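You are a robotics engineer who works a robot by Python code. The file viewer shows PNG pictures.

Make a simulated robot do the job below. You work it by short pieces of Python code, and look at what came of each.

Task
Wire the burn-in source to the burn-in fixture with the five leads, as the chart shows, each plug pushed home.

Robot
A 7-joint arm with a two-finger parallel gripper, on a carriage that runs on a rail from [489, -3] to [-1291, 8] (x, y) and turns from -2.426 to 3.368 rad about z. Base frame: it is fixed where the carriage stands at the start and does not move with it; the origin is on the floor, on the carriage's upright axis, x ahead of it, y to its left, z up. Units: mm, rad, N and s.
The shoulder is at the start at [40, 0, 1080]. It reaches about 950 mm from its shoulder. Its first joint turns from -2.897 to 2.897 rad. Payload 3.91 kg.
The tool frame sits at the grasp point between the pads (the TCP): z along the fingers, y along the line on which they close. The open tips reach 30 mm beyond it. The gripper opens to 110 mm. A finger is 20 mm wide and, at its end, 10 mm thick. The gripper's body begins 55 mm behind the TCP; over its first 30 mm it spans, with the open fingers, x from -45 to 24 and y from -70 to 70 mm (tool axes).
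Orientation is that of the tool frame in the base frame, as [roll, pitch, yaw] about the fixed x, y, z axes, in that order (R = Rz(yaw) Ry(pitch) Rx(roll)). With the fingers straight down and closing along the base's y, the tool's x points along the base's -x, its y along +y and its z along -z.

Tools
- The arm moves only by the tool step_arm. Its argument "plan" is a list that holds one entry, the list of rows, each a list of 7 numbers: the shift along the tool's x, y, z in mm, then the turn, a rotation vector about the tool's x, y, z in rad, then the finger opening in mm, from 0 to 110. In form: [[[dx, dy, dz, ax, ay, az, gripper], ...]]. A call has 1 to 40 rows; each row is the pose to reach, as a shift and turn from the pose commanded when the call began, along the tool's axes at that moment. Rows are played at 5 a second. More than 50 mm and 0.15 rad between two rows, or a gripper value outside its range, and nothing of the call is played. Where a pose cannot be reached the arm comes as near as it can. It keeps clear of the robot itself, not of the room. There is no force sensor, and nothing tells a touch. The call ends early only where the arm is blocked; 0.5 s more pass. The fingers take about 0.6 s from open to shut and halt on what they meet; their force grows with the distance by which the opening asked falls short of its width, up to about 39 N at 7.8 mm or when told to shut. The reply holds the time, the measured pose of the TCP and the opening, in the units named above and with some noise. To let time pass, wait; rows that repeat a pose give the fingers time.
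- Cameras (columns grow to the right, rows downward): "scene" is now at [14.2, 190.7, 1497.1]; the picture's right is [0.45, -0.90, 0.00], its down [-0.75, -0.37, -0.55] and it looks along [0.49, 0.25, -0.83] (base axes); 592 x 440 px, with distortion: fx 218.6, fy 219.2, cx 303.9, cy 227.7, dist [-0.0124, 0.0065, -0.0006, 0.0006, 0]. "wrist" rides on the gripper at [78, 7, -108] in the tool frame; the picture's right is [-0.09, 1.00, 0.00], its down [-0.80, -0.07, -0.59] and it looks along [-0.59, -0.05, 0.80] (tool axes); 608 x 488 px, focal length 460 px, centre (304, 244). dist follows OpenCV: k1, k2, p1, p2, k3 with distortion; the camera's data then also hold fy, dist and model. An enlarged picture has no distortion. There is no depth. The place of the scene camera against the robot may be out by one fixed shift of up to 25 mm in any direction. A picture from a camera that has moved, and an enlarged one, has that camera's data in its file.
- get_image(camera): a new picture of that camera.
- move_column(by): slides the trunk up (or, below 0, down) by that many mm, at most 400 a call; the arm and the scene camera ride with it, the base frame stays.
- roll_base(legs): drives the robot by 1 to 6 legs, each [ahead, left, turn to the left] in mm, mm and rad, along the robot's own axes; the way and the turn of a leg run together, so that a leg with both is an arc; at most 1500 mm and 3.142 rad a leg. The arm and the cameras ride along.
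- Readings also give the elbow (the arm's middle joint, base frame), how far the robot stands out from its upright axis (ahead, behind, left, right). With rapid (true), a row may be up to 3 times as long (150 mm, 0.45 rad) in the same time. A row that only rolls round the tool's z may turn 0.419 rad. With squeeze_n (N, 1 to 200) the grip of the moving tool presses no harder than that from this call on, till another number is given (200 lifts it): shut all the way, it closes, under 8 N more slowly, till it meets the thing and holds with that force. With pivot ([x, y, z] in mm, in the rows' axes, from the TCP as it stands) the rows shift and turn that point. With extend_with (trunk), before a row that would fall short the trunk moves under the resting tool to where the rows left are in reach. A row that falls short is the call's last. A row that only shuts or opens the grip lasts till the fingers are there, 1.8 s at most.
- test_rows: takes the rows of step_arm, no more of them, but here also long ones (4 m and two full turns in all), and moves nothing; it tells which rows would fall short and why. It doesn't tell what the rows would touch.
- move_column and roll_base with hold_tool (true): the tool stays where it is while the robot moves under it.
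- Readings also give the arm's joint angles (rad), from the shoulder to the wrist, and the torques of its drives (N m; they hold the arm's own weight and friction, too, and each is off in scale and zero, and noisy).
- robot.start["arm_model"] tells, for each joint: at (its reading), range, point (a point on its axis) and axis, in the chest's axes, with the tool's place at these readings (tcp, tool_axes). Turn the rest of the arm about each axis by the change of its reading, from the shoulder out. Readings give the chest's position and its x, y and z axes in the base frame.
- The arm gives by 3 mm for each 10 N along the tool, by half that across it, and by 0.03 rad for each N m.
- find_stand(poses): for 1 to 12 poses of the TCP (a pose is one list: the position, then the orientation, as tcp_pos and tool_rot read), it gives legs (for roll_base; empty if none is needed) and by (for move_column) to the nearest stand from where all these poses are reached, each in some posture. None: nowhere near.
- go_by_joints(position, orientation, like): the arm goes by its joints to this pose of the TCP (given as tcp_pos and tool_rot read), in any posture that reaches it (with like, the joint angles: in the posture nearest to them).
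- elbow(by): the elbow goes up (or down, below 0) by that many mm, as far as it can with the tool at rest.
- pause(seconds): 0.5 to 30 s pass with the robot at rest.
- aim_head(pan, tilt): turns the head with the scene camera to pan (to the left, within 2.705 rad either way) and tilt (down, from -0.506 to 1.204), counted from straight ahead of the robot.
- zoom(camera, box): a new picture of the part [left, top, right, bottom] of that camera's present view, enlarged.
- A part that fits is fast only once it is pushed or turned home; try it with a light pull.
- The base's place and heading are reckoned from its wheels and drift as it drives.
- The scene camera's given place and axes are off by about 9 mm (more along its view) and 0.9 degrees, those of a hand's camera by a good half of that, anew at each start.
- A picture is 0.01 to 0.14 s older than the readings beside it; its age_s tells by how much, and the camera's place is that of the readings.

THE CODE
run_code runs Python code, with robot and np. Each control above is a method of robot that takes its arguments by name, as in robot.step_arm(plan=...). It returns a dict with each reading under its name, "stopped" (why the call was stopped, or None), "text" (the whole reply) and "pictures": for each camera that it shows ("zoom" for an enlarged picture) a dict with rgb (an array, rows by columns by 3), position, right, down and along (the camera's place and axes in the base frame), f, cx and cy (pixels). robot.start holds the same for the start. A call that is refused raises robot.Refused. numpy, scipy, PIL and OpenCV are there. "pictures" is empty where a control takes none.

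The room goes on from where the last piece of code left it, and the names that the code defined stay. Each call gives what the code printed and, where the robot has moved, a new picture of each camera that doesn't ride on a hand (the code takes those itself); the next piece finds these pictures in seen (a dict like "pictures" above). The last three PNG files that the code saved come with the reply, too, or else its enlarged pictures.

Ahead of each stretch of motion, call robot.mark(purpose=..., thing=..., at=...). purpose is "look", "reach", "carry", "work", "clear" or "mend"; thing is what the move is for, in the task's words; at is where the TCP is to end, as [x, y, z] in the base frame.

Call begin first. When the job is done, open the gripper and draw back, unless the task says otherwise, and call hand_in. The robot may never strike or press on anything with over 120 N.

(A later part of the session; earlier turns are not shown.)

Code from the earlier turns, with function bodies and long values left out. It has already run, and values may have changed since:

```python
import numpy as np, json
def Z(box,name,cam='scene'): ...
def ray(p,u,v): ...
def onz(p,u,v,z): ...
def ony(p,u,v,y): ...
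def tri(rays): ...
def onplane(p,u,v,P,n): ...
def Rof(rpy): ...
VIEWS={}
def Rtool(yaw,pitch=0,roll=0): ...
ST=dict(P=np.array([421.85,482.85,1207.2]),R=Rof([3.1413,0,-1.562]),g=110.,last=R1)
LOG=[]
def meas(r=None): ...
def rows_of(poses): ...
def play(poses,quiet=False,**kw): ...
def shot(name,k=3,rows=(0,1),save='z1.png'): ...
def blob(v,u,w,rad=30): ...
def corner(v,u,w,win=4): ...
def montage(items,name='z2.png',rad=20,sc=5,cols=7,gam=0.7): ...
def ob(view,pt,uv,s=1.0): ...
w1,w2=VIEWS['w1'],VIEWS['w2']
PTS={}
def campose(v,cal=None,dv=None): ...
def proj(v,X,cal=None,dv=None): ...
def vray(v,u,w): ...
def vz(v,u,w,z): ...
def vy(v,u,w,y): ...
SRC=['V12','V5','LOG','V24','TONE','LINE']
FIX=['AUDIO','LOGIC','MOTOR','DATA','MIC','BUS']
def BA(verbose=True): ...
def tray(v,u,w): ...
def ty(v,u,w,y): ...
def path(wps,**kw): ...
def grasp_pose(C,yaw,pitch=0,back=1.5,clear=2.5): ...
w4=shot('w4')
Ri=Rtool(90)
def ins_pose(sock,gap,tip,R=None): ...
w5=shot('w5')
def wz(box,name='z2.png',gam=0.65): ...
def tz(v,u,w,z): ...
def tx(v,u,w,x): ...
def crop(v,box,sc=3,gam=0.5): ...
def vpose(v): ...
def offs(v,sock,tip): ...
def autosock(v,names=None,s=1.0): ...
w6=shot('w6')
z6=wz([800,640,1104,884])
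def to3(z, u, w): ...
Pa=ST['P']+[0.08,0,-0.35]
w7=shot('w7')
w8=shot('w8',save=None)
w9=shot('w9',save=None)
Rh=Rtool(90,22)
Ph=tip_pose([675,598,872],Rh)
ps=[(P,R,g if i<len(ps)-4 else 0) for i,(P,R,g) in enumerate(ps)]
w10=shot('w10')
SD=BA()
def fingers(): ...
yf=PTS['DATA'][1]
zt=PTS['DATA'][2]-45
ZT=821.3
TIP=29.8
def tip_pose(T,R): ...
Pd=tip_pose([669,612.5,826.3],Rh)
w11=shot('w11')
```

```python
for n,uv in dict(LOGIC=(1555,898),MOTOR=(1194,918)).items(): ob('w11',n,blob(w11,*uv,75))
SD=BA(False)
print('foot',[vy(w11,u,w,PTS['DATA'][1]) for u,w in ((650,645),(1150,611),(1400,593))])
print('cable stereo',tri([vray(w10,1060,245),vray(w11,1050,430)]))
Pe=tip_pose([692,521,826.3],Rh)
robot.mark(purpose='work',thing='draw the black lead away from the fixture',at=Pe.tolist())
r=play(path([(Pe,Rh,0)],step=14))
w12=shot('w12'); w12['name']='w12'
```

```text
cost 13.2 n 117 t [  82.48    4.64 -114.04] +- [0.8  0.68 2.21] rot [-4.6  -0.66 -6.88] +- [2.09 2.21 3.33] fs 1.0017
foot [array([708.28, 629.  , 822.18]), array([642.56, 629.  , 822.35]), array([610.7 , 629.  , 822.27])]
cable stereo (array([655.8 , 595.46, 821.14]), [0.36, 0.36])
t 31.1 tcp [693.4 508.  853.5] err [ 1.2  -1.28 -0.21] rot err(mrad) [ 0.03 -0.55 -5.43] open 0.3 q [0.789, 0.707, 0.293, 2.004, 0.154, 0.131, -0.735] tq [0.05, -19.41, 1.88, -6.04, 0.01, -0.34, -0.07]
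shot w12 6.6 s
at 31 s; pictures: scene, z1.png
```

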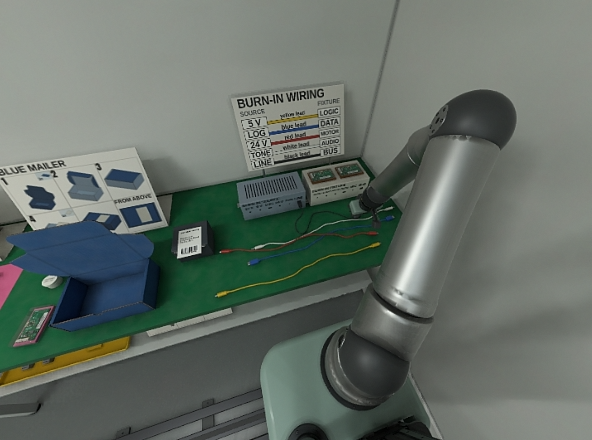

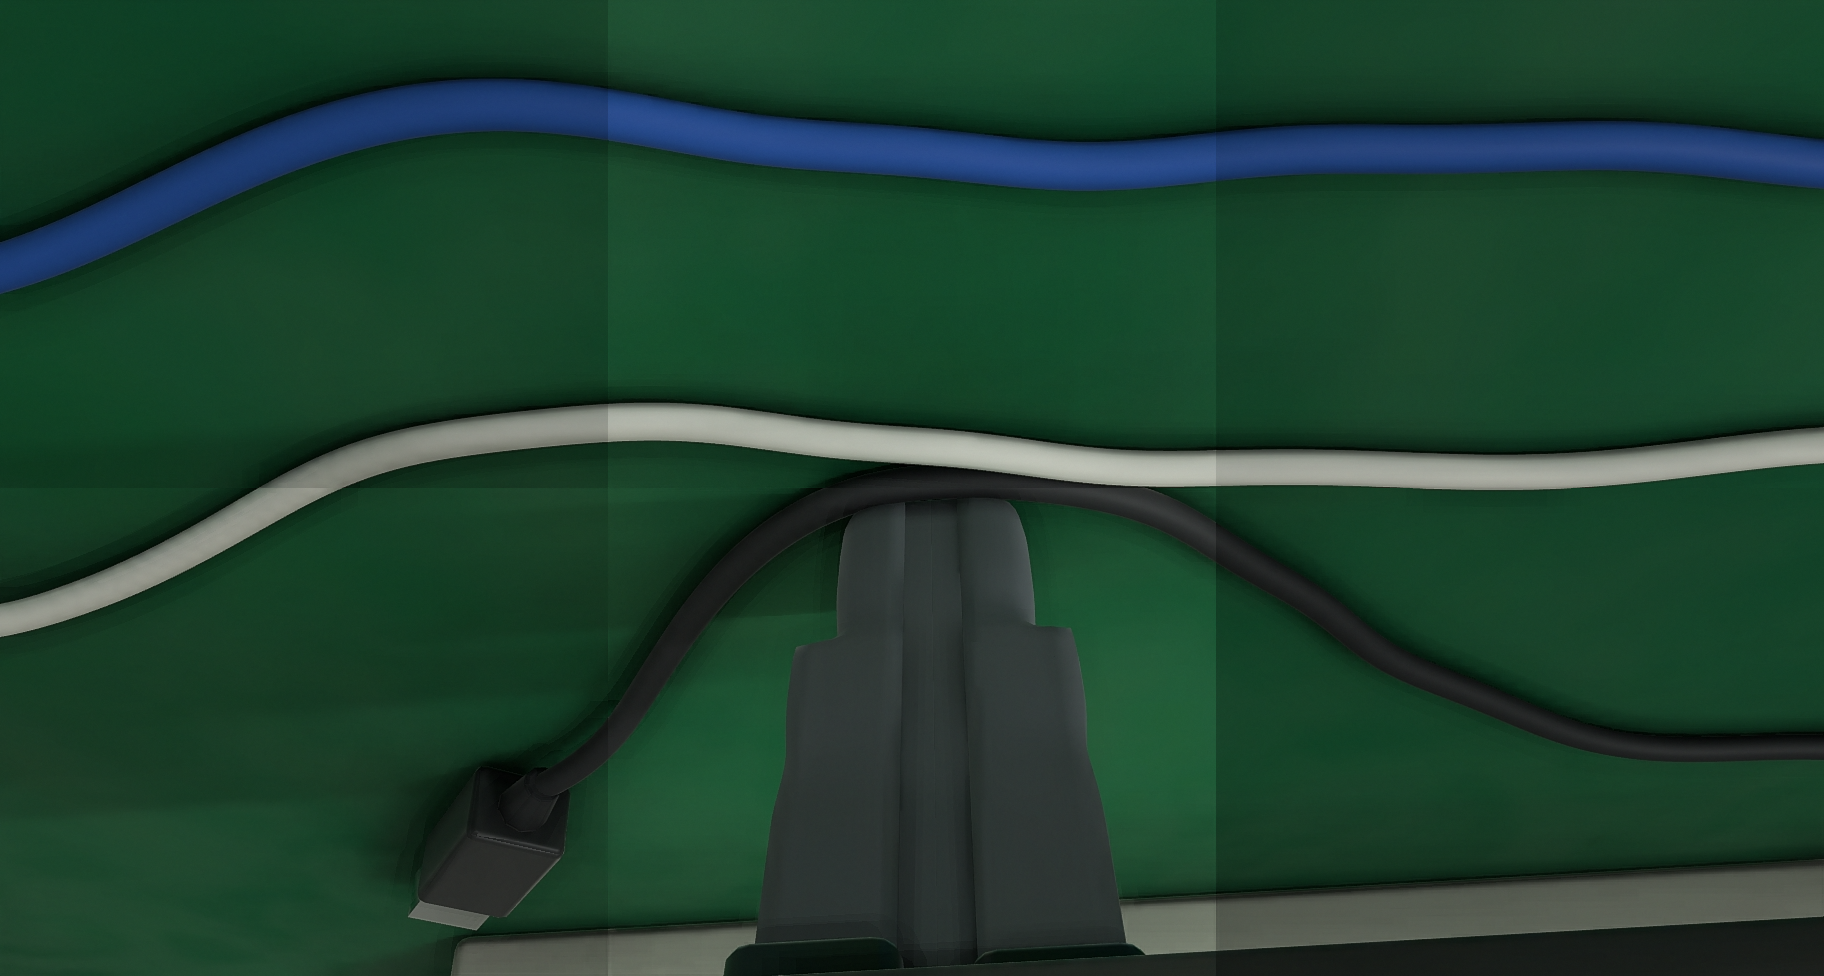

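```python
for z in (832.5,833):
    C=[vz(w12,u,w,z) for u,w in ((469,833),(564,853),(505,917),(418,898))]; print(*C,np.mean(C,0),np.linalg.norm(C[0]-C[1]),np.linalg.norm(C[1]-C[2]))
    d=C[2]+C[3]-C[0]-C[1]; print(np.degrees(np.arctan2(d[1],d[0])))
print(vz(w12,409,917,831),vz(w12,478,930,831), 'box corner',vy(w12,455,945,629), vy(w12,1400,885,629.2))
def body_clear(P,R):
    """least distance from the gripper's body to the two boxes and the wall"""
    g=np.stack(np.meshgrid(np.linspace(-45,24,15),np.linspace(-70,70,29),[-55,-70,-85]),-1).reshape(-1,3)@R.T+P
    lo=np.array([252,629,800]);hi=np.array([793,760,916.])
    d=np.linalg.norm(np.maximum(0,np.maximum(lo-g,g-hi)),axis=1); return round(d.min(),1), round(g[:,0].max(),1)
def grasp_pose(C,yaw,pitch=0,back=1.5,clear=2.5):
    R=Rtool(yaw,pitch); f=np.array([np.cos(np.radians(yaw)),np.sin(np.radians(yaw)),0]); ph=np.radians(pitch)
    return tip_pose(np.array([C[0],C[1],ZT+clear+9.5*np.sin(abs(ph))])-f*back,R),R
Cc=np.mean(C,0); yw=np.degrees(np.arctan2(d[1],d[0]))
for ph in (0,8,10,12,15,20): print(ph,body_clear(*grasp_pose(Cc,yw,ph,clear=1.5)))
```

```text
[766.31 565.81 832.5 ] [754.47 574.11 832.5 ] [771.13 595.96 832.5 ] [782.36 586.75 832.5 ] [768.57 580.66 832.5 ] 14.452997214540435 27.47689365949642
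52.59901723870622
[765.9  564.89 833.  ] [754.13 573.14 833.  ] [770.69 594.88 833.  ] [781.87 585.71 833.  ] [768.15 579.66 833.  ] 14.377588343187375 27.333532285492197
52.59901723870646
[788.22 596.95 831.  ] [778.78 603.86 831.  ] box corner [793.5  629.   822.47] [614.68 629.2  821.29]
0 (np.float64(0.0), np.float64(850.0))
8 (np.float64(0.0), np.float64(842.5))
10 (np.float64(0.0), np.float64(840.6))
12 (np.float64(0.0), np.float64(838.7))
15 (np.float64(0.1), np.float64(835.7))
20 (np.float64(3.7), np.float64(830.7))
at 31 s; pictures: none, as the robot has not moved
```

```python
Pg,Rg=grasp_pose([768.2,580],52.6,22,clear=1.7); print(Pg,body_clear(Pg,Rg))
robot.mark(purpose='reach',thing='black lead, fixture-end plug',at=Pg.tolist())
ps=path([(ST['P']+[3,8,18],Rtool(88,22),0),(Pg+[-25,-22,34],Rtool(64,22),0),(Pg+[-3,-4,26],Rg,0)],step=22)
ps=[(P,R,0 if i<2 else 34) for i,(P,R,g) in enumerate(ps)]
print(robot.test_rows(plan=[rows_of(ps+[(Pg,Rg,34)])])['text'])
r=play(ps)
w13=shot('w13'); w13['name']='w13'
```

```text
[760.33 569.38 853.96] (np.float64(5.6), np.float64(828.8))
every row is in reach
t 33.0 tcp [757.8 564.  880.3] err [ 0.47 -1.38  0.34] rot err(mrad) [-2.8  -2.05 -3.79] open 34.1 q [0.326, 0.759, -0.244, 1.747, 0.344, 0.286, -0.126] tq [0.05, -22.4, -1.68, -6.89, -0.1, -0.66, -0.15]
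shot w13 6.8 s
at 33 s; pictures: scene, z1.png
```

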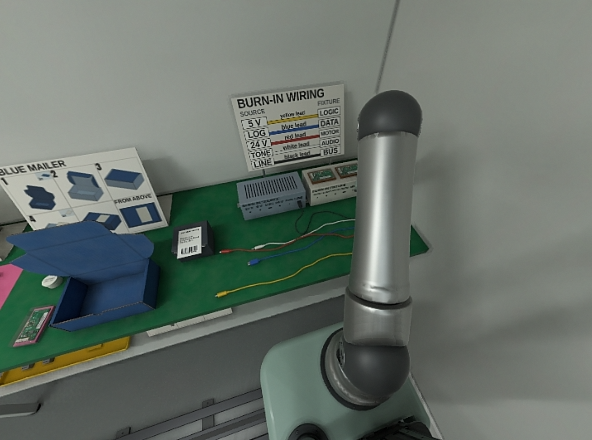

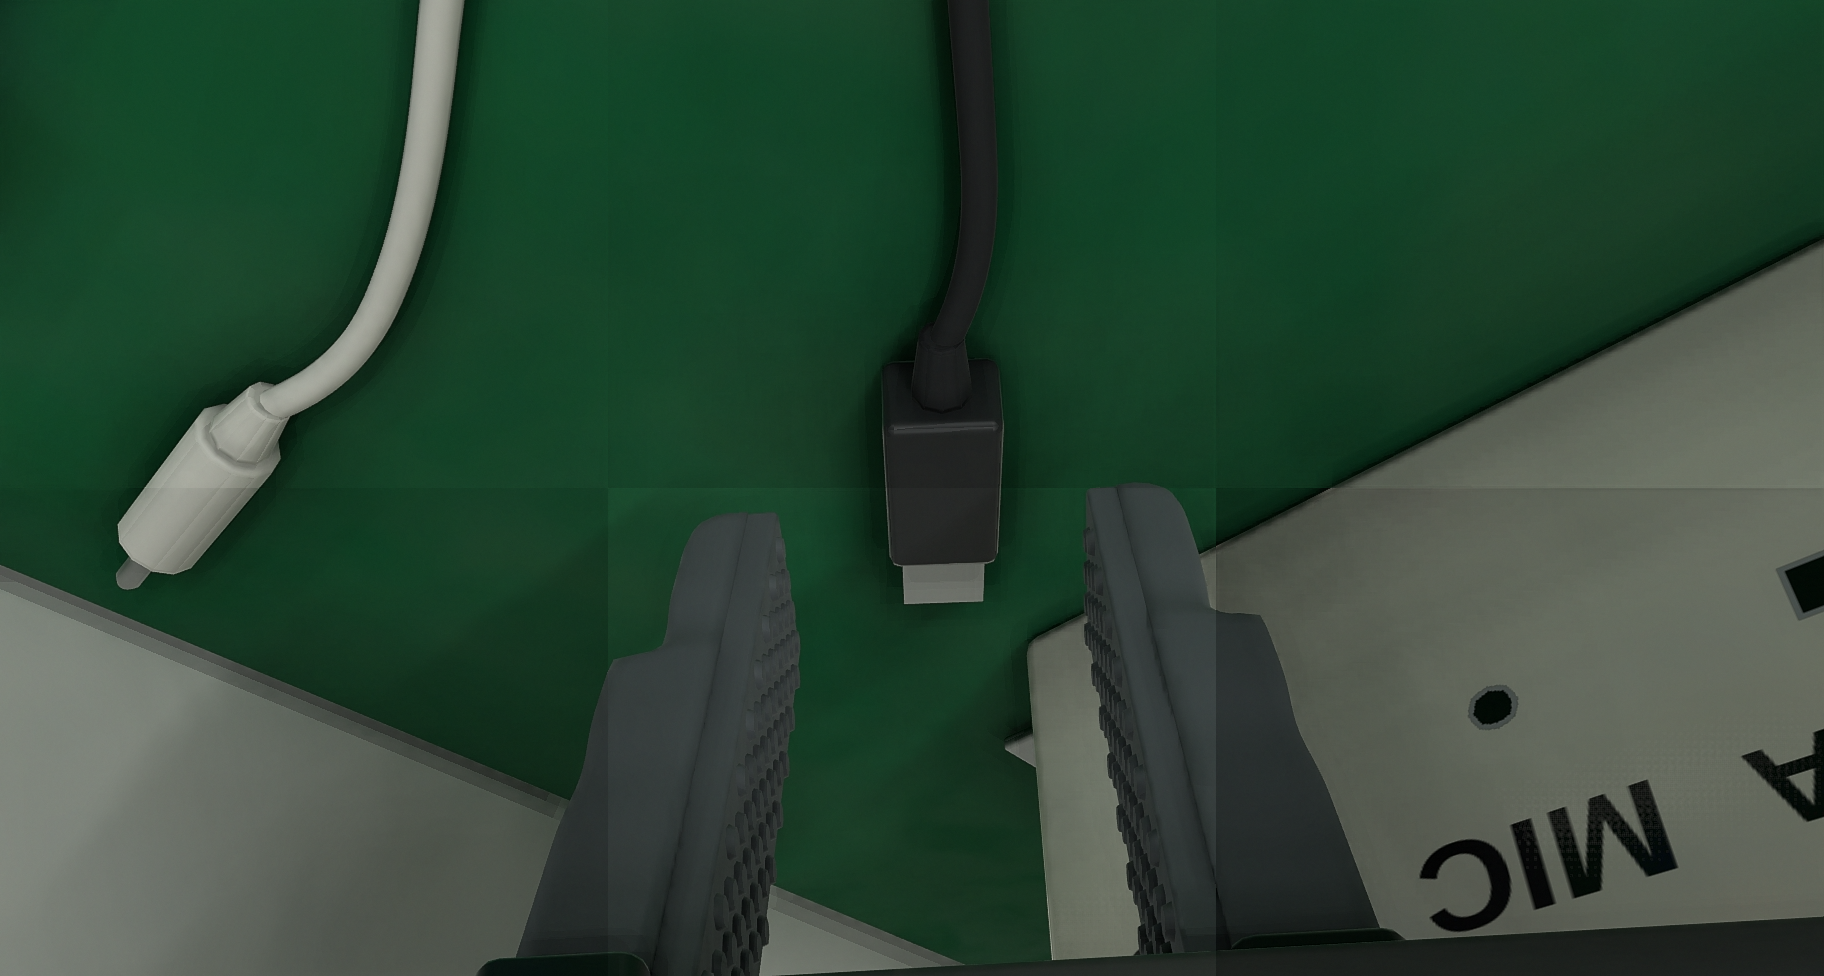

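```python
ob('w13','MIC',blob(w13,1493,707,70)); SD=BA(False)
C=[vz(w13,u,w,832.6) for u,w in ((886,430),(1002,426),(996,561),(891,566))]; print(*C,np.mean(C,0),np.linalg.norm(C[0]-C[1]),np.linalg.norm(C[1]-C[2]))
d=C[2]+C[3]-C[0]-C[1]; yw=np.degrees(np.arctan2(d[1],d[0])); print(yw)
print('white',vz(w13,242,439,827),vz(w13,153,543,827),vz(w13,128,577,827))
print('table edge',vz(w13,0,565,821.3),vz(w13,560,797,821.3),vz(w13,960,963,821.3))
print(tri([vray(w13,904,603),vray(w12,409,917)]),tri([vray(w13,983,601),vray(w12,478,930)]))
```

```text
cost 13.4 n 119 t [  82.7     4.54 -114.69] +- [0.72 0.66 1.8 ] rot [-4.85 -1.29 -5.6 ] +- [2.04 1.93 2.65] fs 1.0017
[767.49 567.53 832.6 ] [756.44 577.06 832.6 ] [774.13 597.58 832.6 ] [785.69 588.05 832.6 ] [770.94 582.55 832.6 ] 14.596183872369558 27.091862154452944
48.820141618764566
white [833.46 515.13 827.  ] [863.   516.26 827.  ] [873.5  517.08 827.  ]
table edge [892.75 504.63 821.3 ] [893.15 606.96 821.3 ] [893.76 730.7  821.3 ]
(array([788.83, 595.23, 832.65]), [1.07, 1.07]) (array([780.16, 603.3 , 832.22]), [1.3, 1.3])
at 33 s; pictures: none, as the robot has not moved
```

```python
Pg,Rg=grasp_pose([770.9,582.5],49.2,23,clear=1.7,back=1.2); print(Pg,body_clear(Pg,Rg))
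robot.mark(purpose='reach',thing='black lead, fixture-end plug',at=Pg.tolist())
r=play(path([(Pg+[-0.5,-0.5,10],Rg,34),(Pg,Rg,34)],step=14)+[(Pg,Rg,0)])
w14=shot('w14'); w14['name']='w14'
```

```text
[762.3  572.23 853.91] (np.float64(3.6), np.float64(828.3))
t 34.6 tcp [763.1 572.5 853. ] err [ 0.8   0.27 -0.91] rot err(mrad) [-2.04 -0.17 -5.73] open 14.0 q [0.307, 0.829, -0.264, 1.721, 0.372, 0.237, -0.073] tq [0.59, -22.74, -1.88, -6.82, -0.05, -0.61, -0.15]
shot w14 6.7 s
at 35 s; pictures: scene, z1.png
```

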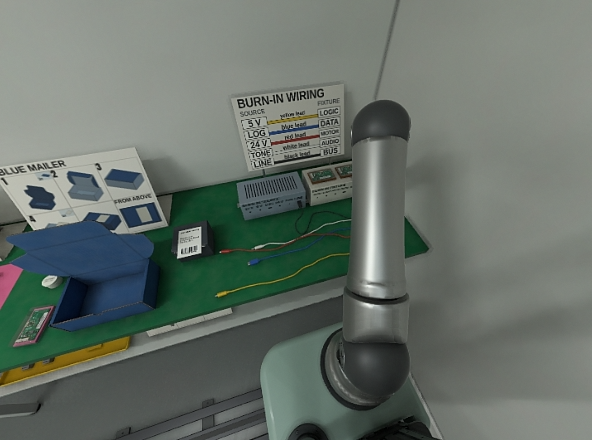

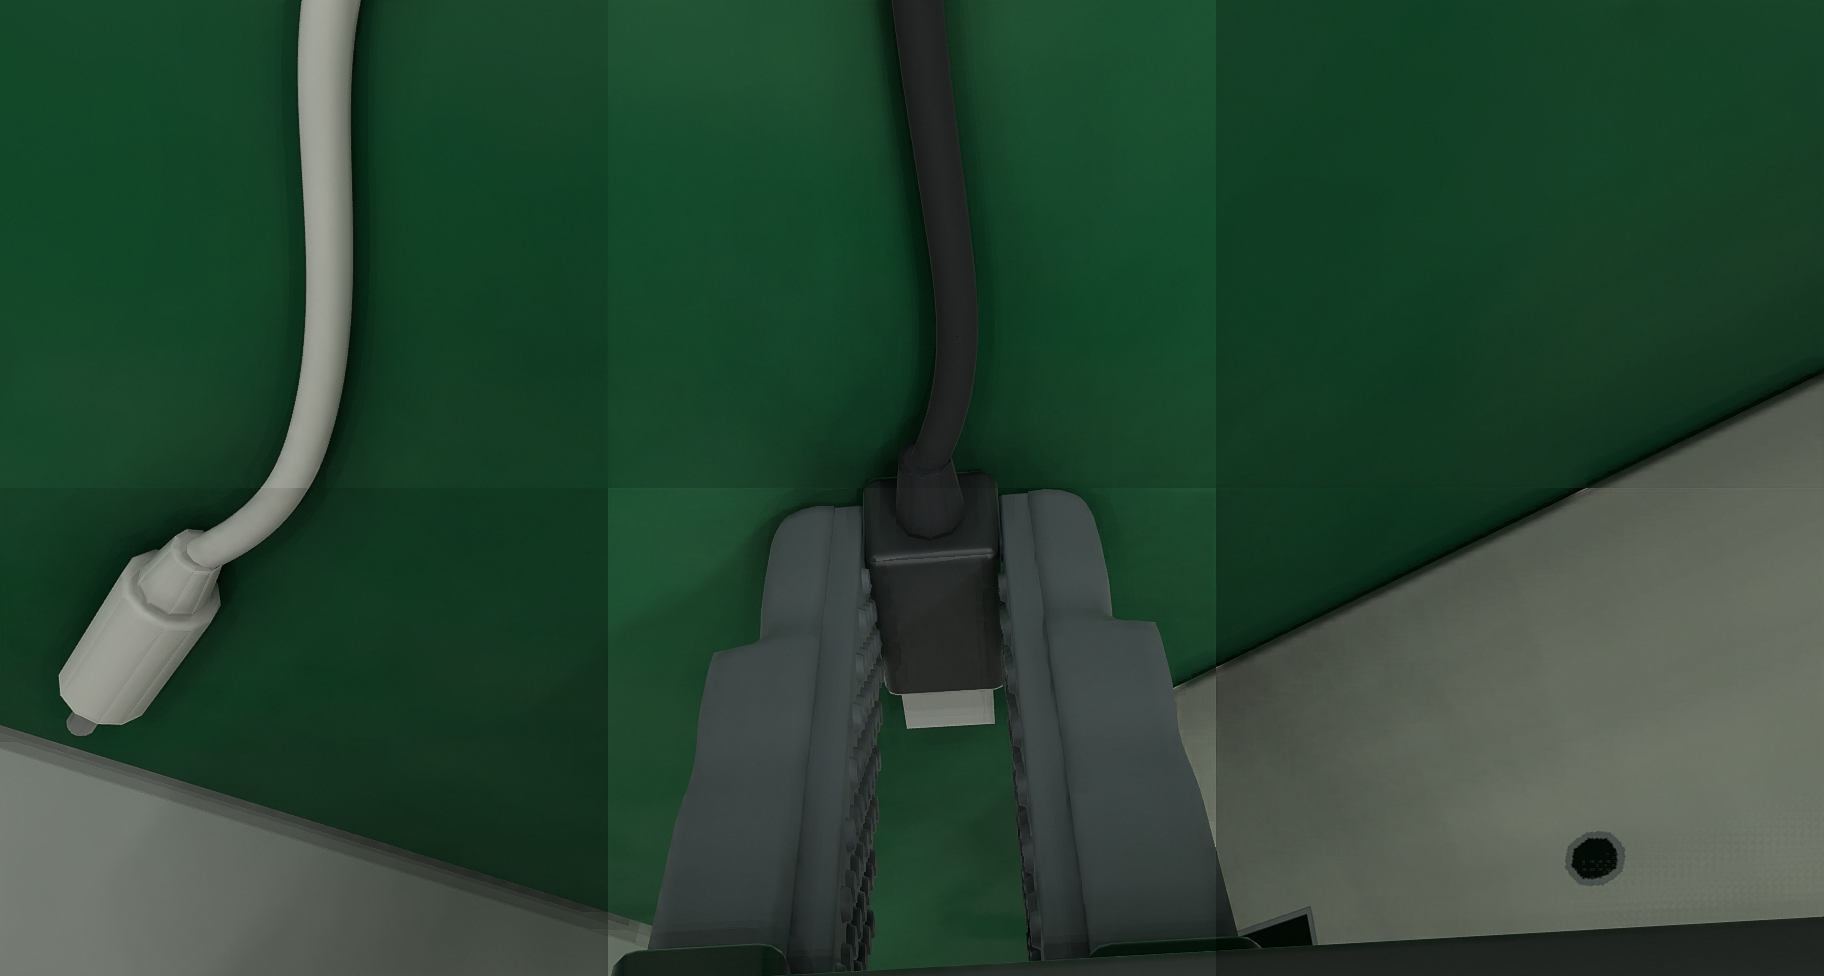

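```python
ob('w14','MIC',blob(w14,1594,857,70)); SD=BA(False)
def upd():
    global ZS,ZT,Hc
    ZS=np.mean([PTS[n][2] for n in SRC+FIX]); Hc=ZS-(vpose(w9)[0][2]-vpose(w4)[0][2]); ZT=Hc-5.9
upd(); print(ZS,Hc,ZT); fingers()
P_,R_=vpose(w14)
A,B=vz(w14,907,728,Hc+3.9),vz(w14,994,723,Hc+3.9); print(A,B,np.linalg.norm(A-B))
C=[vz(w14,u,w,Hc+5.5) for u,w in ((868,560),(998,552),(1002,686),(888,692))]; d=C[2]+C[3]-C[0]-C[1]; d/=np.linalg.norm(d)
print(*C,np.degrees(np.arctan2(d[1],d[0])))
fw=-R_[:,0].copy(); fw[2]=0; fw/=np.linalg.norm(fw)
tip=R_.T@((A+B)/2+0.4*fw-[0,0,3.9]-P_); ax=R_.T@fw; print('tip',tip,'axis',ax)
pit=np.degrees(np.arctan2(-ax[2],-ax[0])); print(pit)
def ins_R(ax):
    return Rtool(89.8,np.degrees(np.arctan2(ax[2],-ax[0])))
Rb=ins_R(ax); print(Rb@ax)
Pt=ins_pose(PTS['BUS'],5,tip,Rb); print(Pt,body_clear(Pt+[0,18,0],Rb))
robot.mark(purpose='carry',thing='black lead plug to fixture BUS',at=(Pt+[0,17,0]).tolist())
ps=path([(ST['P']+[0,-3,18],Rtool(56,23),0),(Pt+[0,-10,-3],Rtool(86,23),0),(Pt,Rb,0)],step=20)
print(robot.test_rows(plan=[rows_of(ps+[(Pt+[0,24,0],Rb,0)])])['text'])
r=play(ps)
w15=shot('w15'); w15['name']='w15'
o=autosock(w15)
z15=wz([800,600,1104,844])
```

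```text
cost 13.5 n 121 t [  82.76    4.52 -114.9 ] +- [0.69 0.65 1.66] rot [-4.98 -1.45 -5.45] +- [2.01 1.83 2.44] fs 1.0016
866.4360639941251 828.1034565889496 822.2034565889496
Lnear [ 8.55 -1.55 29.8 ] [0.01, 0.01]
Lfar [-9.5  -0.74 27.59] [0.27, 0.27]
Rnear [ 9.15  0.86 28.88] [0.03, 0.03]
[792.56 597.1  832.  ] [783.88 604.85 832.  ] 11.643883525143627
[767.72 566.97 833.6 ] [757.17 576.44 833.6 ] [775.28 596.89 833.6 ] [785.87 587.2  833.6 ] 48.289341627677445
tip [-25.83  -0.21  37.73] axis [-0.92  0.    0.39]
-22.917711032329144
[0. 1. 0.]
[762.43 584.64 891.11] (np.float64(42.3), np.float64(832.5))
every row is in reach
t 36.7 tcp [763.4 583.5 892.6] err [ 0.97 -1.14  1.49] rot err(mrad) [ 1.01 -0.55  1.06] open 14.0 q [0.756, 0.791, 0.234, 1.642, 0.154, 0.394, -0.74] tq [0.56, -23.06, 2.21, -7.84, 0.13, -0.41, -0.13]
shot w15 6.9 s
DATA pred [1542.6  677.9] seen [1544.7  680.7]
MIC pred [1247.3  696.8] seen [1244.8  700.1]
at 37 s; pictures: scene, z1.png, z2.png
```

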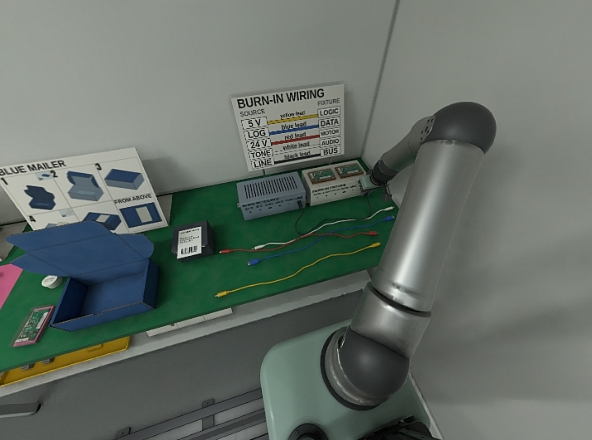

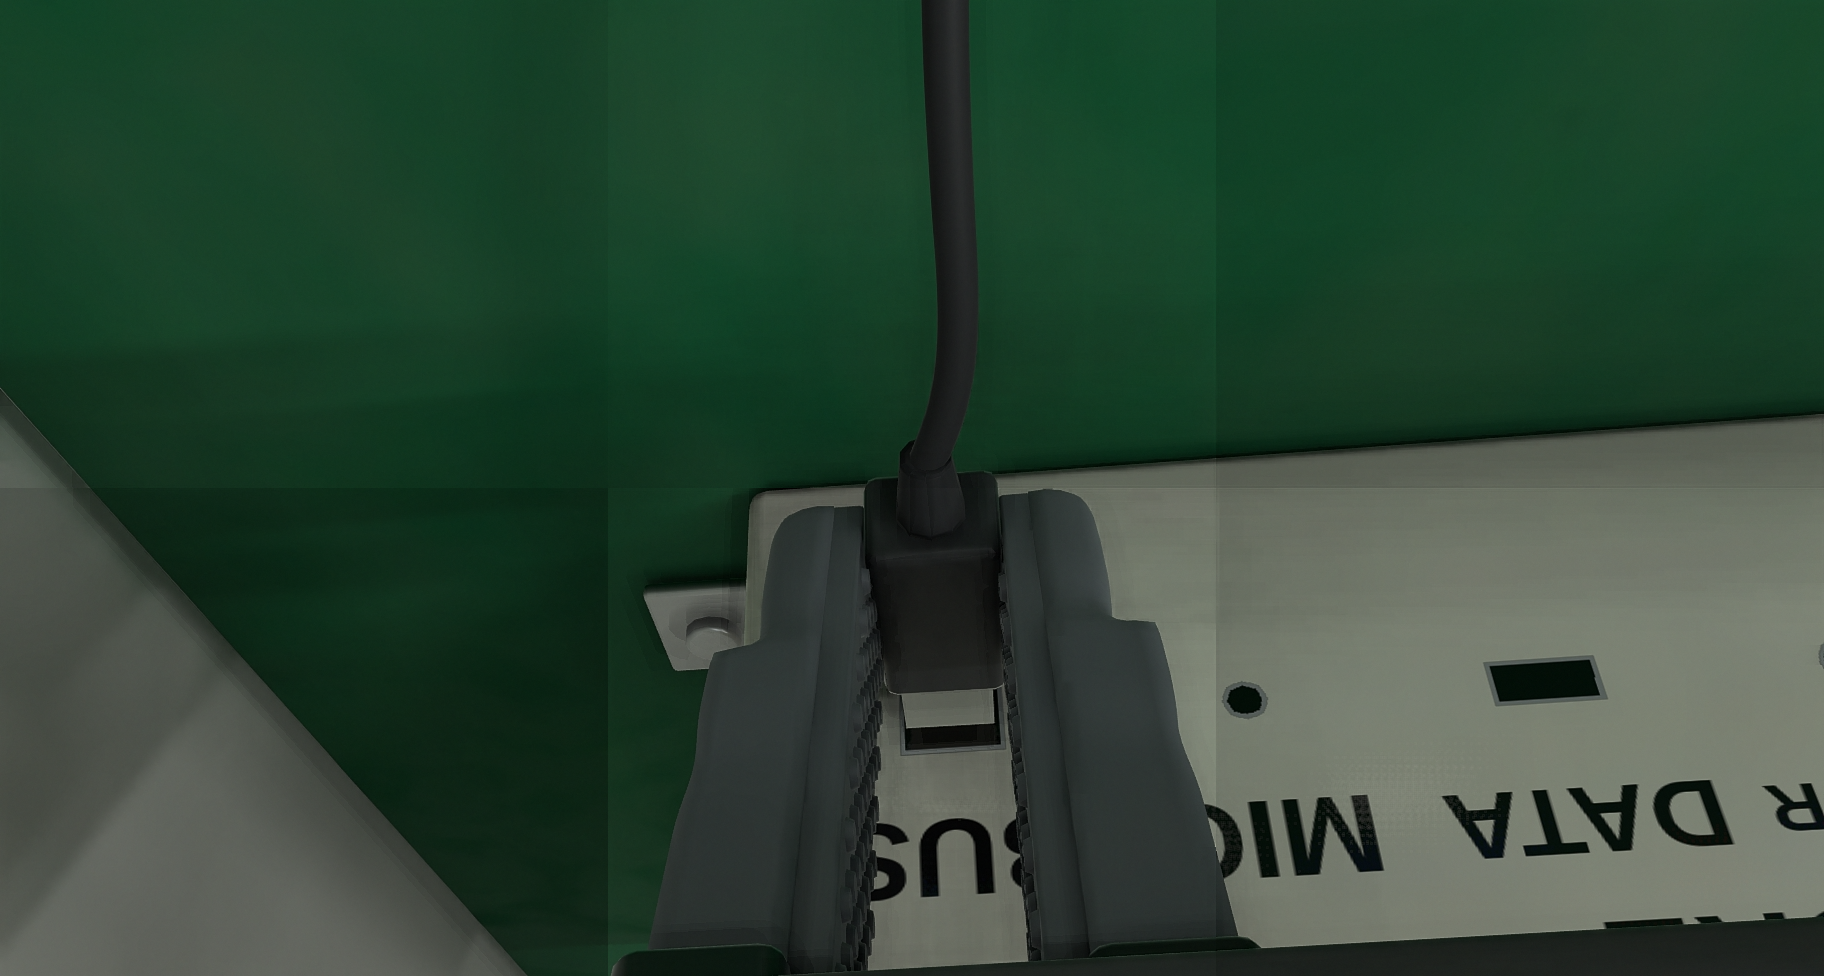

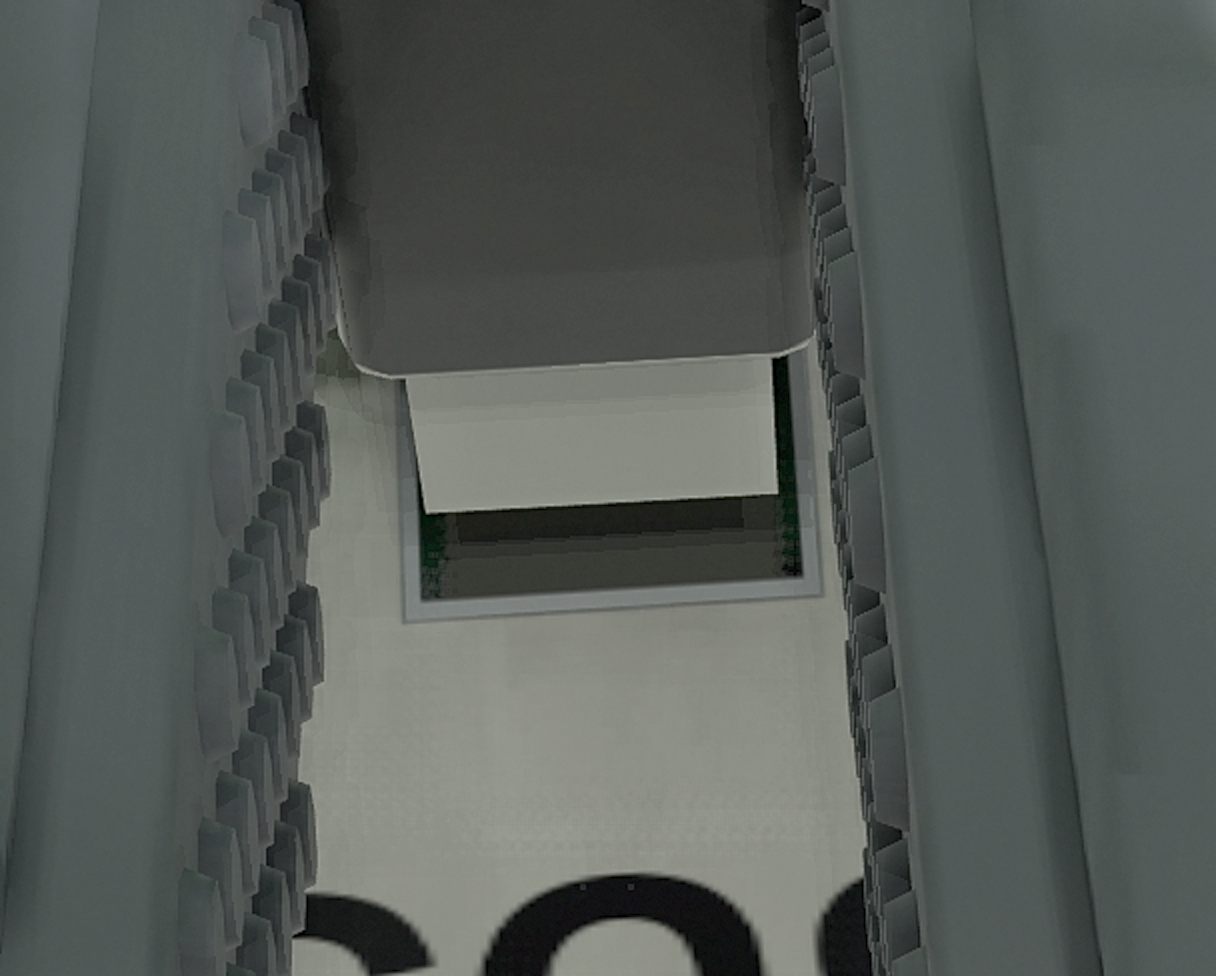

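```python
def ob_off(v,z,name,uv,dz,s=1.5):
    X=vy(z,*uv,PTS[name][1])-[0,0,dz]; ob(v['name'],name,proj(v,X),s)
print([vy(z15,u,w,PTS['BUS'][1]) for u,w in ((421,601),(802,575))])
ob_off(w15,z15,'BUS',(611.5,588),4.5)
SD=BA(False); upd()
print(offs(w15,'BUS',tip), ST['last']['elbow'], [l['elbow'] for l in LOG[-6:]])
```

```text
[array([770.32, 628.12, 871.46]), array([757.17, 628.12, 871.41])]
cost 18.1 n 127 t [  82.74    4.71 -114.03] +- [0.64 0.64 1.63] rot [-4.99 -2.26 -5.68] +- [2.   1.72 2.15] fs 1.0014
[-0.31  5.41 -1.22] [649.8, 262.3, 1319.9] [[591.8, 264.6, 1352.6], [604.7, 299.0, 1313.1], [643.3, 239.1, 1344.6], [556.3, 308.0, 1329.9], [552.4, 324.7, 1309.3], [649.8, 262.3, 1319.9]]
at 37 s; pictures: none, as the robot has not moved
```

```python
d=offs(w15,'BUS',tip)
r=play(path([(ST['P']+d-[0,1.5,0],Rb,0)],step=10))
w16=shot('w16',save=None); w16['name']='w16'
o=autosock(w16)
z16=wz([800,600,1104,844])
```

```text
t 37.7 tcp [763.1 587.9 889.1] err [ 0.98 -0.65 -0.8 ] rot err(mrad) [ 1.01 -0.55  1.06] open 14.0 q [0.749, 0.798, 0.23, 1.63, 0.154, 0.398, -0.737] tq [0.11, -23.61, 1.78, -7.37, 0.06, -0.52, -0.07]
shot w16 6.6 s
DATA pred [1557.7  682.1] seen [1559.2  674. ]
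MIC pred [1252.   701.7] seen [1253.4  694. ]
at 38 s; pictures: scene, z2.png
```

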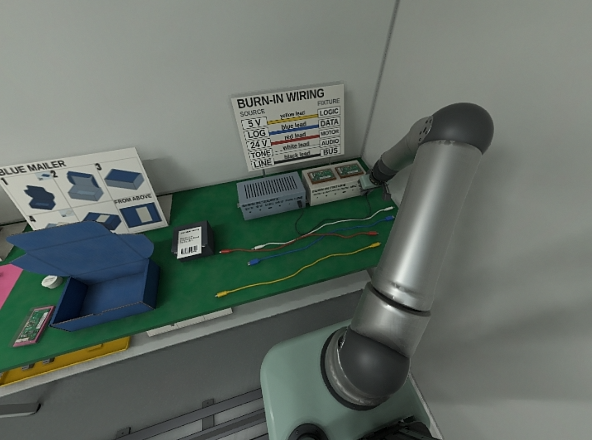

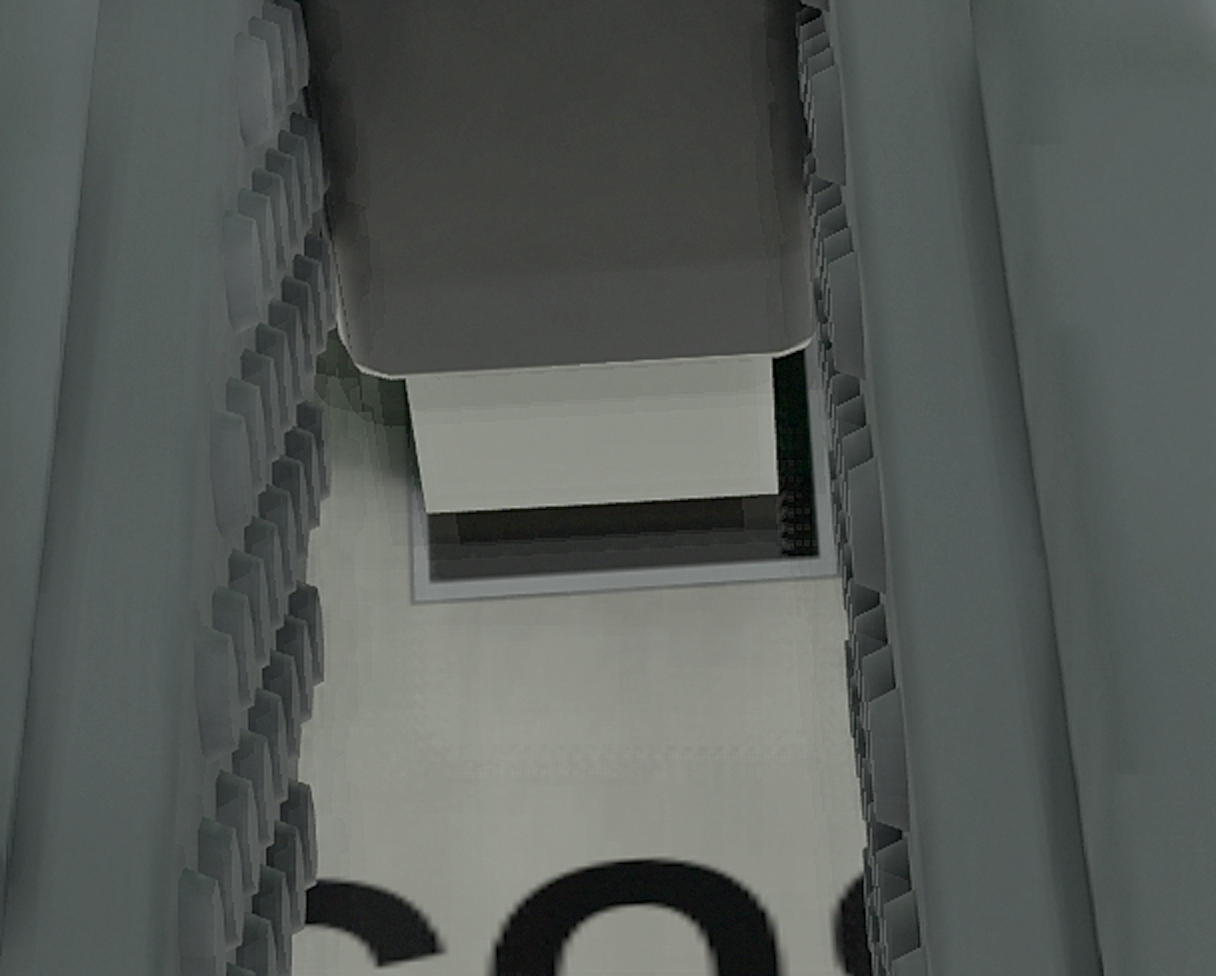

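```python
ob_off(w16,z16,'BUS',(624.5,569),4.5)
SD=BA(False); upd()
for n,v in VIEWS.items():
    v.setdefault('Pread',v['P'].copy())
    pc=v['position']-v['R']@np.array([78,7,-108.]); Pb,_=vpose(v)
    print(n,'read-cmd',v['Pread']-v['cP'],'cam-cmd',pc-v['cP'],'BA-cmd',Pb-v['cP'])
print(offs(w16,'BUS',tip))
```

```text
cost 19.2 n 133 t [  82.87    4.53 -113.85] +- [0.62 0.63 1.58] rot [-5.27 -2.49 -4.81] +- [1.99 1.66 2.  ] fs 1.0014
w1 read-cmd [0. 0. 0.] cam-cmd [ 1.13  1.51 -0.6 ] BA-cmd [ 0.04  0.07 -0.33]
w2 read-cmd [0.9 0.  0. ] cam-cmd [ 0.86 -0.07  0.74] BA-cmd [ 0.59 -0.16  0.16]
w3 read-cmd [-0.7  0.3 -1.1] cam-cmd [-0.48  0.33 -0.77] BA-cmd [-0.28 -0.07 -1.31]
w4 read-cmd [ 0.19 -0.05 -1.  ] cam-cmd [ 1.71  0.89 -1.57] BA-cmd [-0.16  0.46 -0.74]
w5 read-cmd [ 0.37  0.51 -0.64] cam-cmd [ 0.83  1.   -0.59] BA-cmd [ 0.45  0.54 -0.92]
w6 read-cmd [-0.02  0.49 -1.  ] cam-cmd [ 1.21  1.69 -0.52] BA-cmd [ 0.55  0.02 -0.61]
w7 read-cmd [ 0.2  -3.51 -0.75] cam-cmd [ 2.54 -4.53 -0.46] BA-cmd [ 0.41 -4.01 -0.88]
w8 read-cmd [ 1.4  -8.41 -1.25] cam-cmd [ 3.01 -7.22 -0.93] BA-cmd [ 0.63 -7.6  -0.65]
w9 read-cmd [ 0.6   1.29 -1.35] cam-cmd [ 0.4   2.08 -1.1 ] BA-cmd [ 0.35  1.75 -1.17]
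w10 read-cmd [-0.2   0.93 -0.34] cam-cmd [ 0.12 -0.57 -1.48] BA-cmd [-0.19 -0.11 -0.59]
w11 read-cmd [-0.5   0.32 -0.31] cam-cmd [ 1.85 -1.24 -0.11] BA-cmd [ 0.17  0.08 -0.22]
w12 read-cmd [ 1.2  -1.28 -0.21] cam-cmd [ 1.65 -0.14  0.49] BA-cmd [ 1.2  -1.28 -0.21]
w13 read-cmd [ 0.47 -1.38  0.34] cam-cmd [ 2.5  -0.42 -0.67] BA-cmd [ 0.47 -1.32  0.43]
w14 read-cmd [ 0.8   0.27 -0.91] cam-cmd [ 2.17 -0.41 -1.  ] BA-cmd [ 0.79  0.16 -1.19]
w15 read-cmd [ 0.97 -1.14  1.49] cam-cmd [2.09 1.81 0.  ] BA-cmd [ 0.49 -0.6   0.38]
w16 read-cmd [ 0.98 -0.65 -0.8 ] cam-cmd [ 1.1  -0.8   1.12] BA-cmd [ 1.13 -0.32 -0.12]
[-0.4   1.02  0.43]
at 38 s; pictures: none, as the robot has not moved
```

```python
CONTACT={'w7','w8','w9'}
def blend(v):
    v.setdefault('Pread',v['P'].copy())
    if v['name'] not in CONTACT and v['name']!='w1': v['P']=0.4*v['Pread']+0.6*(v['cP']+[0.45,0,-0.5])
for v in VIEWS.values(): blend(v)
SPOSE=(0.45,1.5)
SD=BA(False); upd(); print(ZS,Hc,ZT)
def tip_from(vg,uvs,ztop,zc,fwd_extra):
    """tip centre and axis in the tool frame, from the grasp picture with the plug still on the mat"""
    P_,R_=vpose(vg); X=np.mean([vz(vg,u,w,ztop) for u,w in uvs],0)
    fw=-R_[:,0].copy(); fw[2]=0; fw/=np.linalg.norm(fw)
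    X=X+fwd_extra*fw; X[2]=zc
    return R_.T@(X-P_),R_.T@fw
tip,ax=tip_from(w14,[(906.5,728.4),(994.4,723.5)],Hc+3.9,Hc,0.4); print(tip)
print(offs(w15,'BUS',tip),offs(w16,'BUS',tip))
t1,_=tip_from(w4,[to3(z6,436,624),to3(z6,807,598)],Hc+3.9,Hc,0.4); print(t1,[offs(v,'LINE',t1) for v in (w5,w6,w7,w8,w9)])
```

```text
cost 17.4 n 133 t [  82.54    4.55 -113.92] +- [0.53 0.54 1.29] rot [-4.67 -2.5  -5.21] +- [1.77 1.48 1.69] fs 1.0014
865.5029570419557 827.2931998208982 821.3931998208982
[-26.01  -0.38  38.69]
[-0.21  4.46 -0.1 ] [-0.56  0.45  1.47]
[-27.61  -0.02  24.73] [array([-0.64, 21.24,  2.6 ]), array([ 0.04,  3.93, -0.93]), array([  0.04, -10.73,   0.07]), array([ -0.06, -11.86,   0.13]), array([  0.04, -11.86,  -0.06])]
at 38 s; pictures: none, as the robot has not moved
```

```python
Pa=ST['P']+[-0.55,0,1.1]
robot.mark(purpose='work',thing='black lead plug into fixture BUS',at=(Pa+[0,13,0]).tolist())
r=play([(Pa+[0,s,0],Rb,0) for s in (0,1.2,3,5.5,8.5,12,15,18,20.5)])
w17=shot('w17',save=None); w17['name']='w17'; CONTACT.add('w17')
o=autosock(w17)
z17=wz([800,600,1104,844])
SD=BA(False); upd(); tip,ax=tip_from(w14,[(906.5,728.4),(994.4,723.5)],Hc+3.9,Hc,0.4)
print(offs(w17,'BUS',tip))
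```

```text
t 39.8 tcp [761.7 601.8 892. ] err [ 0.13 -7.25  1.  ] rot err(mrad) [-12.98   1.54  -3.1 ] open 14.0 q [0.709, 0.82, 0.202, 1.569, 0.145, 0.442, -0.703] tq [-4.68, -23.56, 6.56, -13.51, 0.8, -3.35, -0.05]
shot w17 7.1 s
DATA pred [1577.1  603. ] seen [1584.9  608.4]
MIC pred [1252.9  626. ] seen [1260.2  631.2]
cost 19.6 n 137 t [  82.62    4.63 -114.15] +- [0.53 0.54 1.29] rot [-4.66 -2.6  -5.23] +- [1.77 1.46 1.64] fs 1.0017
[  0.01 -12.36   0.35]
at 40 s; pictures: scene, z2.png
```

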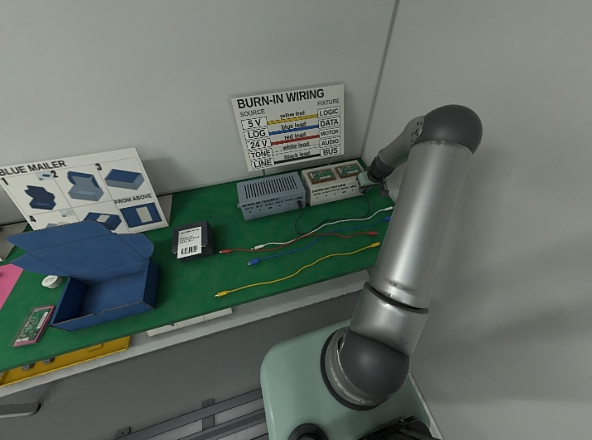

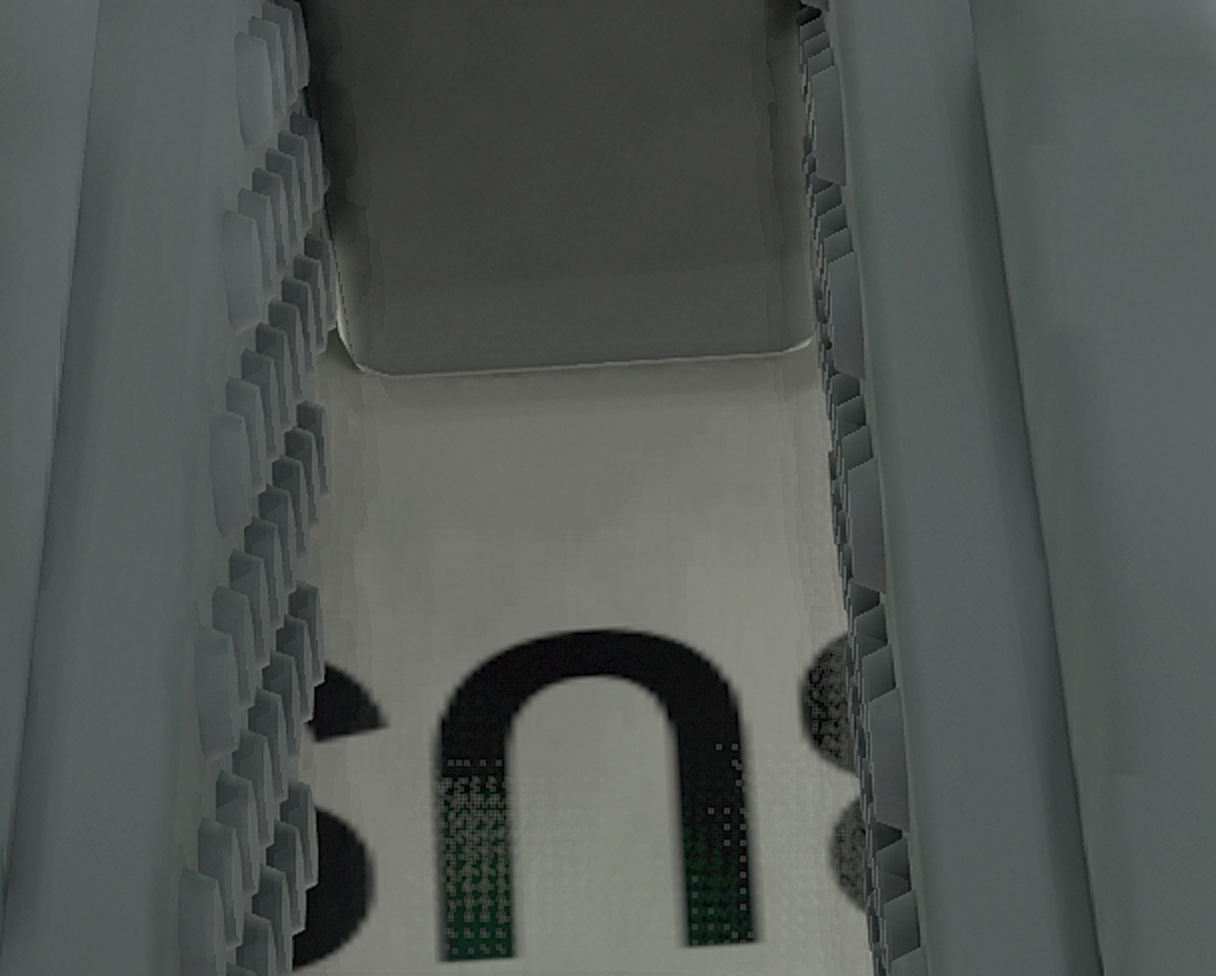

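```python
robot.mark(purpose='work',thing='press home and light pull on black lead plug in BUS',at=(Pa+[0,11.3,0]).tolist())
r=play([(Pa+[0,s,0],Rb,0) for s in (22.5,22.5,18,13.5,11.3)])
w18=shot('w18',save=None); w18['name']='w18'; CONTACT.add('w18')
o=autosock(w18)
z18=wz([800,600,1104,844])
SD=BA(False); upd(); tip,ax=tip_from(w14,[(906.5,728.4),(994.4,723.5)],Hc+3.9,Hc,0.4)
print(offs(w17,'BUS',tip),offs(w18,'BUS',tip))
s18=Z([215,175,385,300],'z3.png')
```

```text
t 41.0 tcp [761.6 601.3 891.5] err [0.03 1.45 0.5 ] rot err(mrad) [ 3.   -1.48 -2.34] open 14.0 q [0.724, 0.815, 0.218, 1.588, 0.15, 0.415, -0.716] tq [0.28, -22.32, 1.79, -5.83, 0.03, 0.24, -0.14]
shot w18 7.5 s
DATA pred [1578.6  606.5] seen [1585.6  609.7]
MIC pred [1254.1  628.5] seen [1260.5  631.9]
cost 21.0 n 141 t [  82.7     4.67 -114.32] +- [0.53 0.53 1.28] rot [-4.68 -2.75 -5.12] +- [1.77 1.45 1.61] fs 1.002
[  0.   -12.37   0.37] [ -0.03 -12.39   0.15]
at 41 s; pictures: scene, z2.png, z3.png
```

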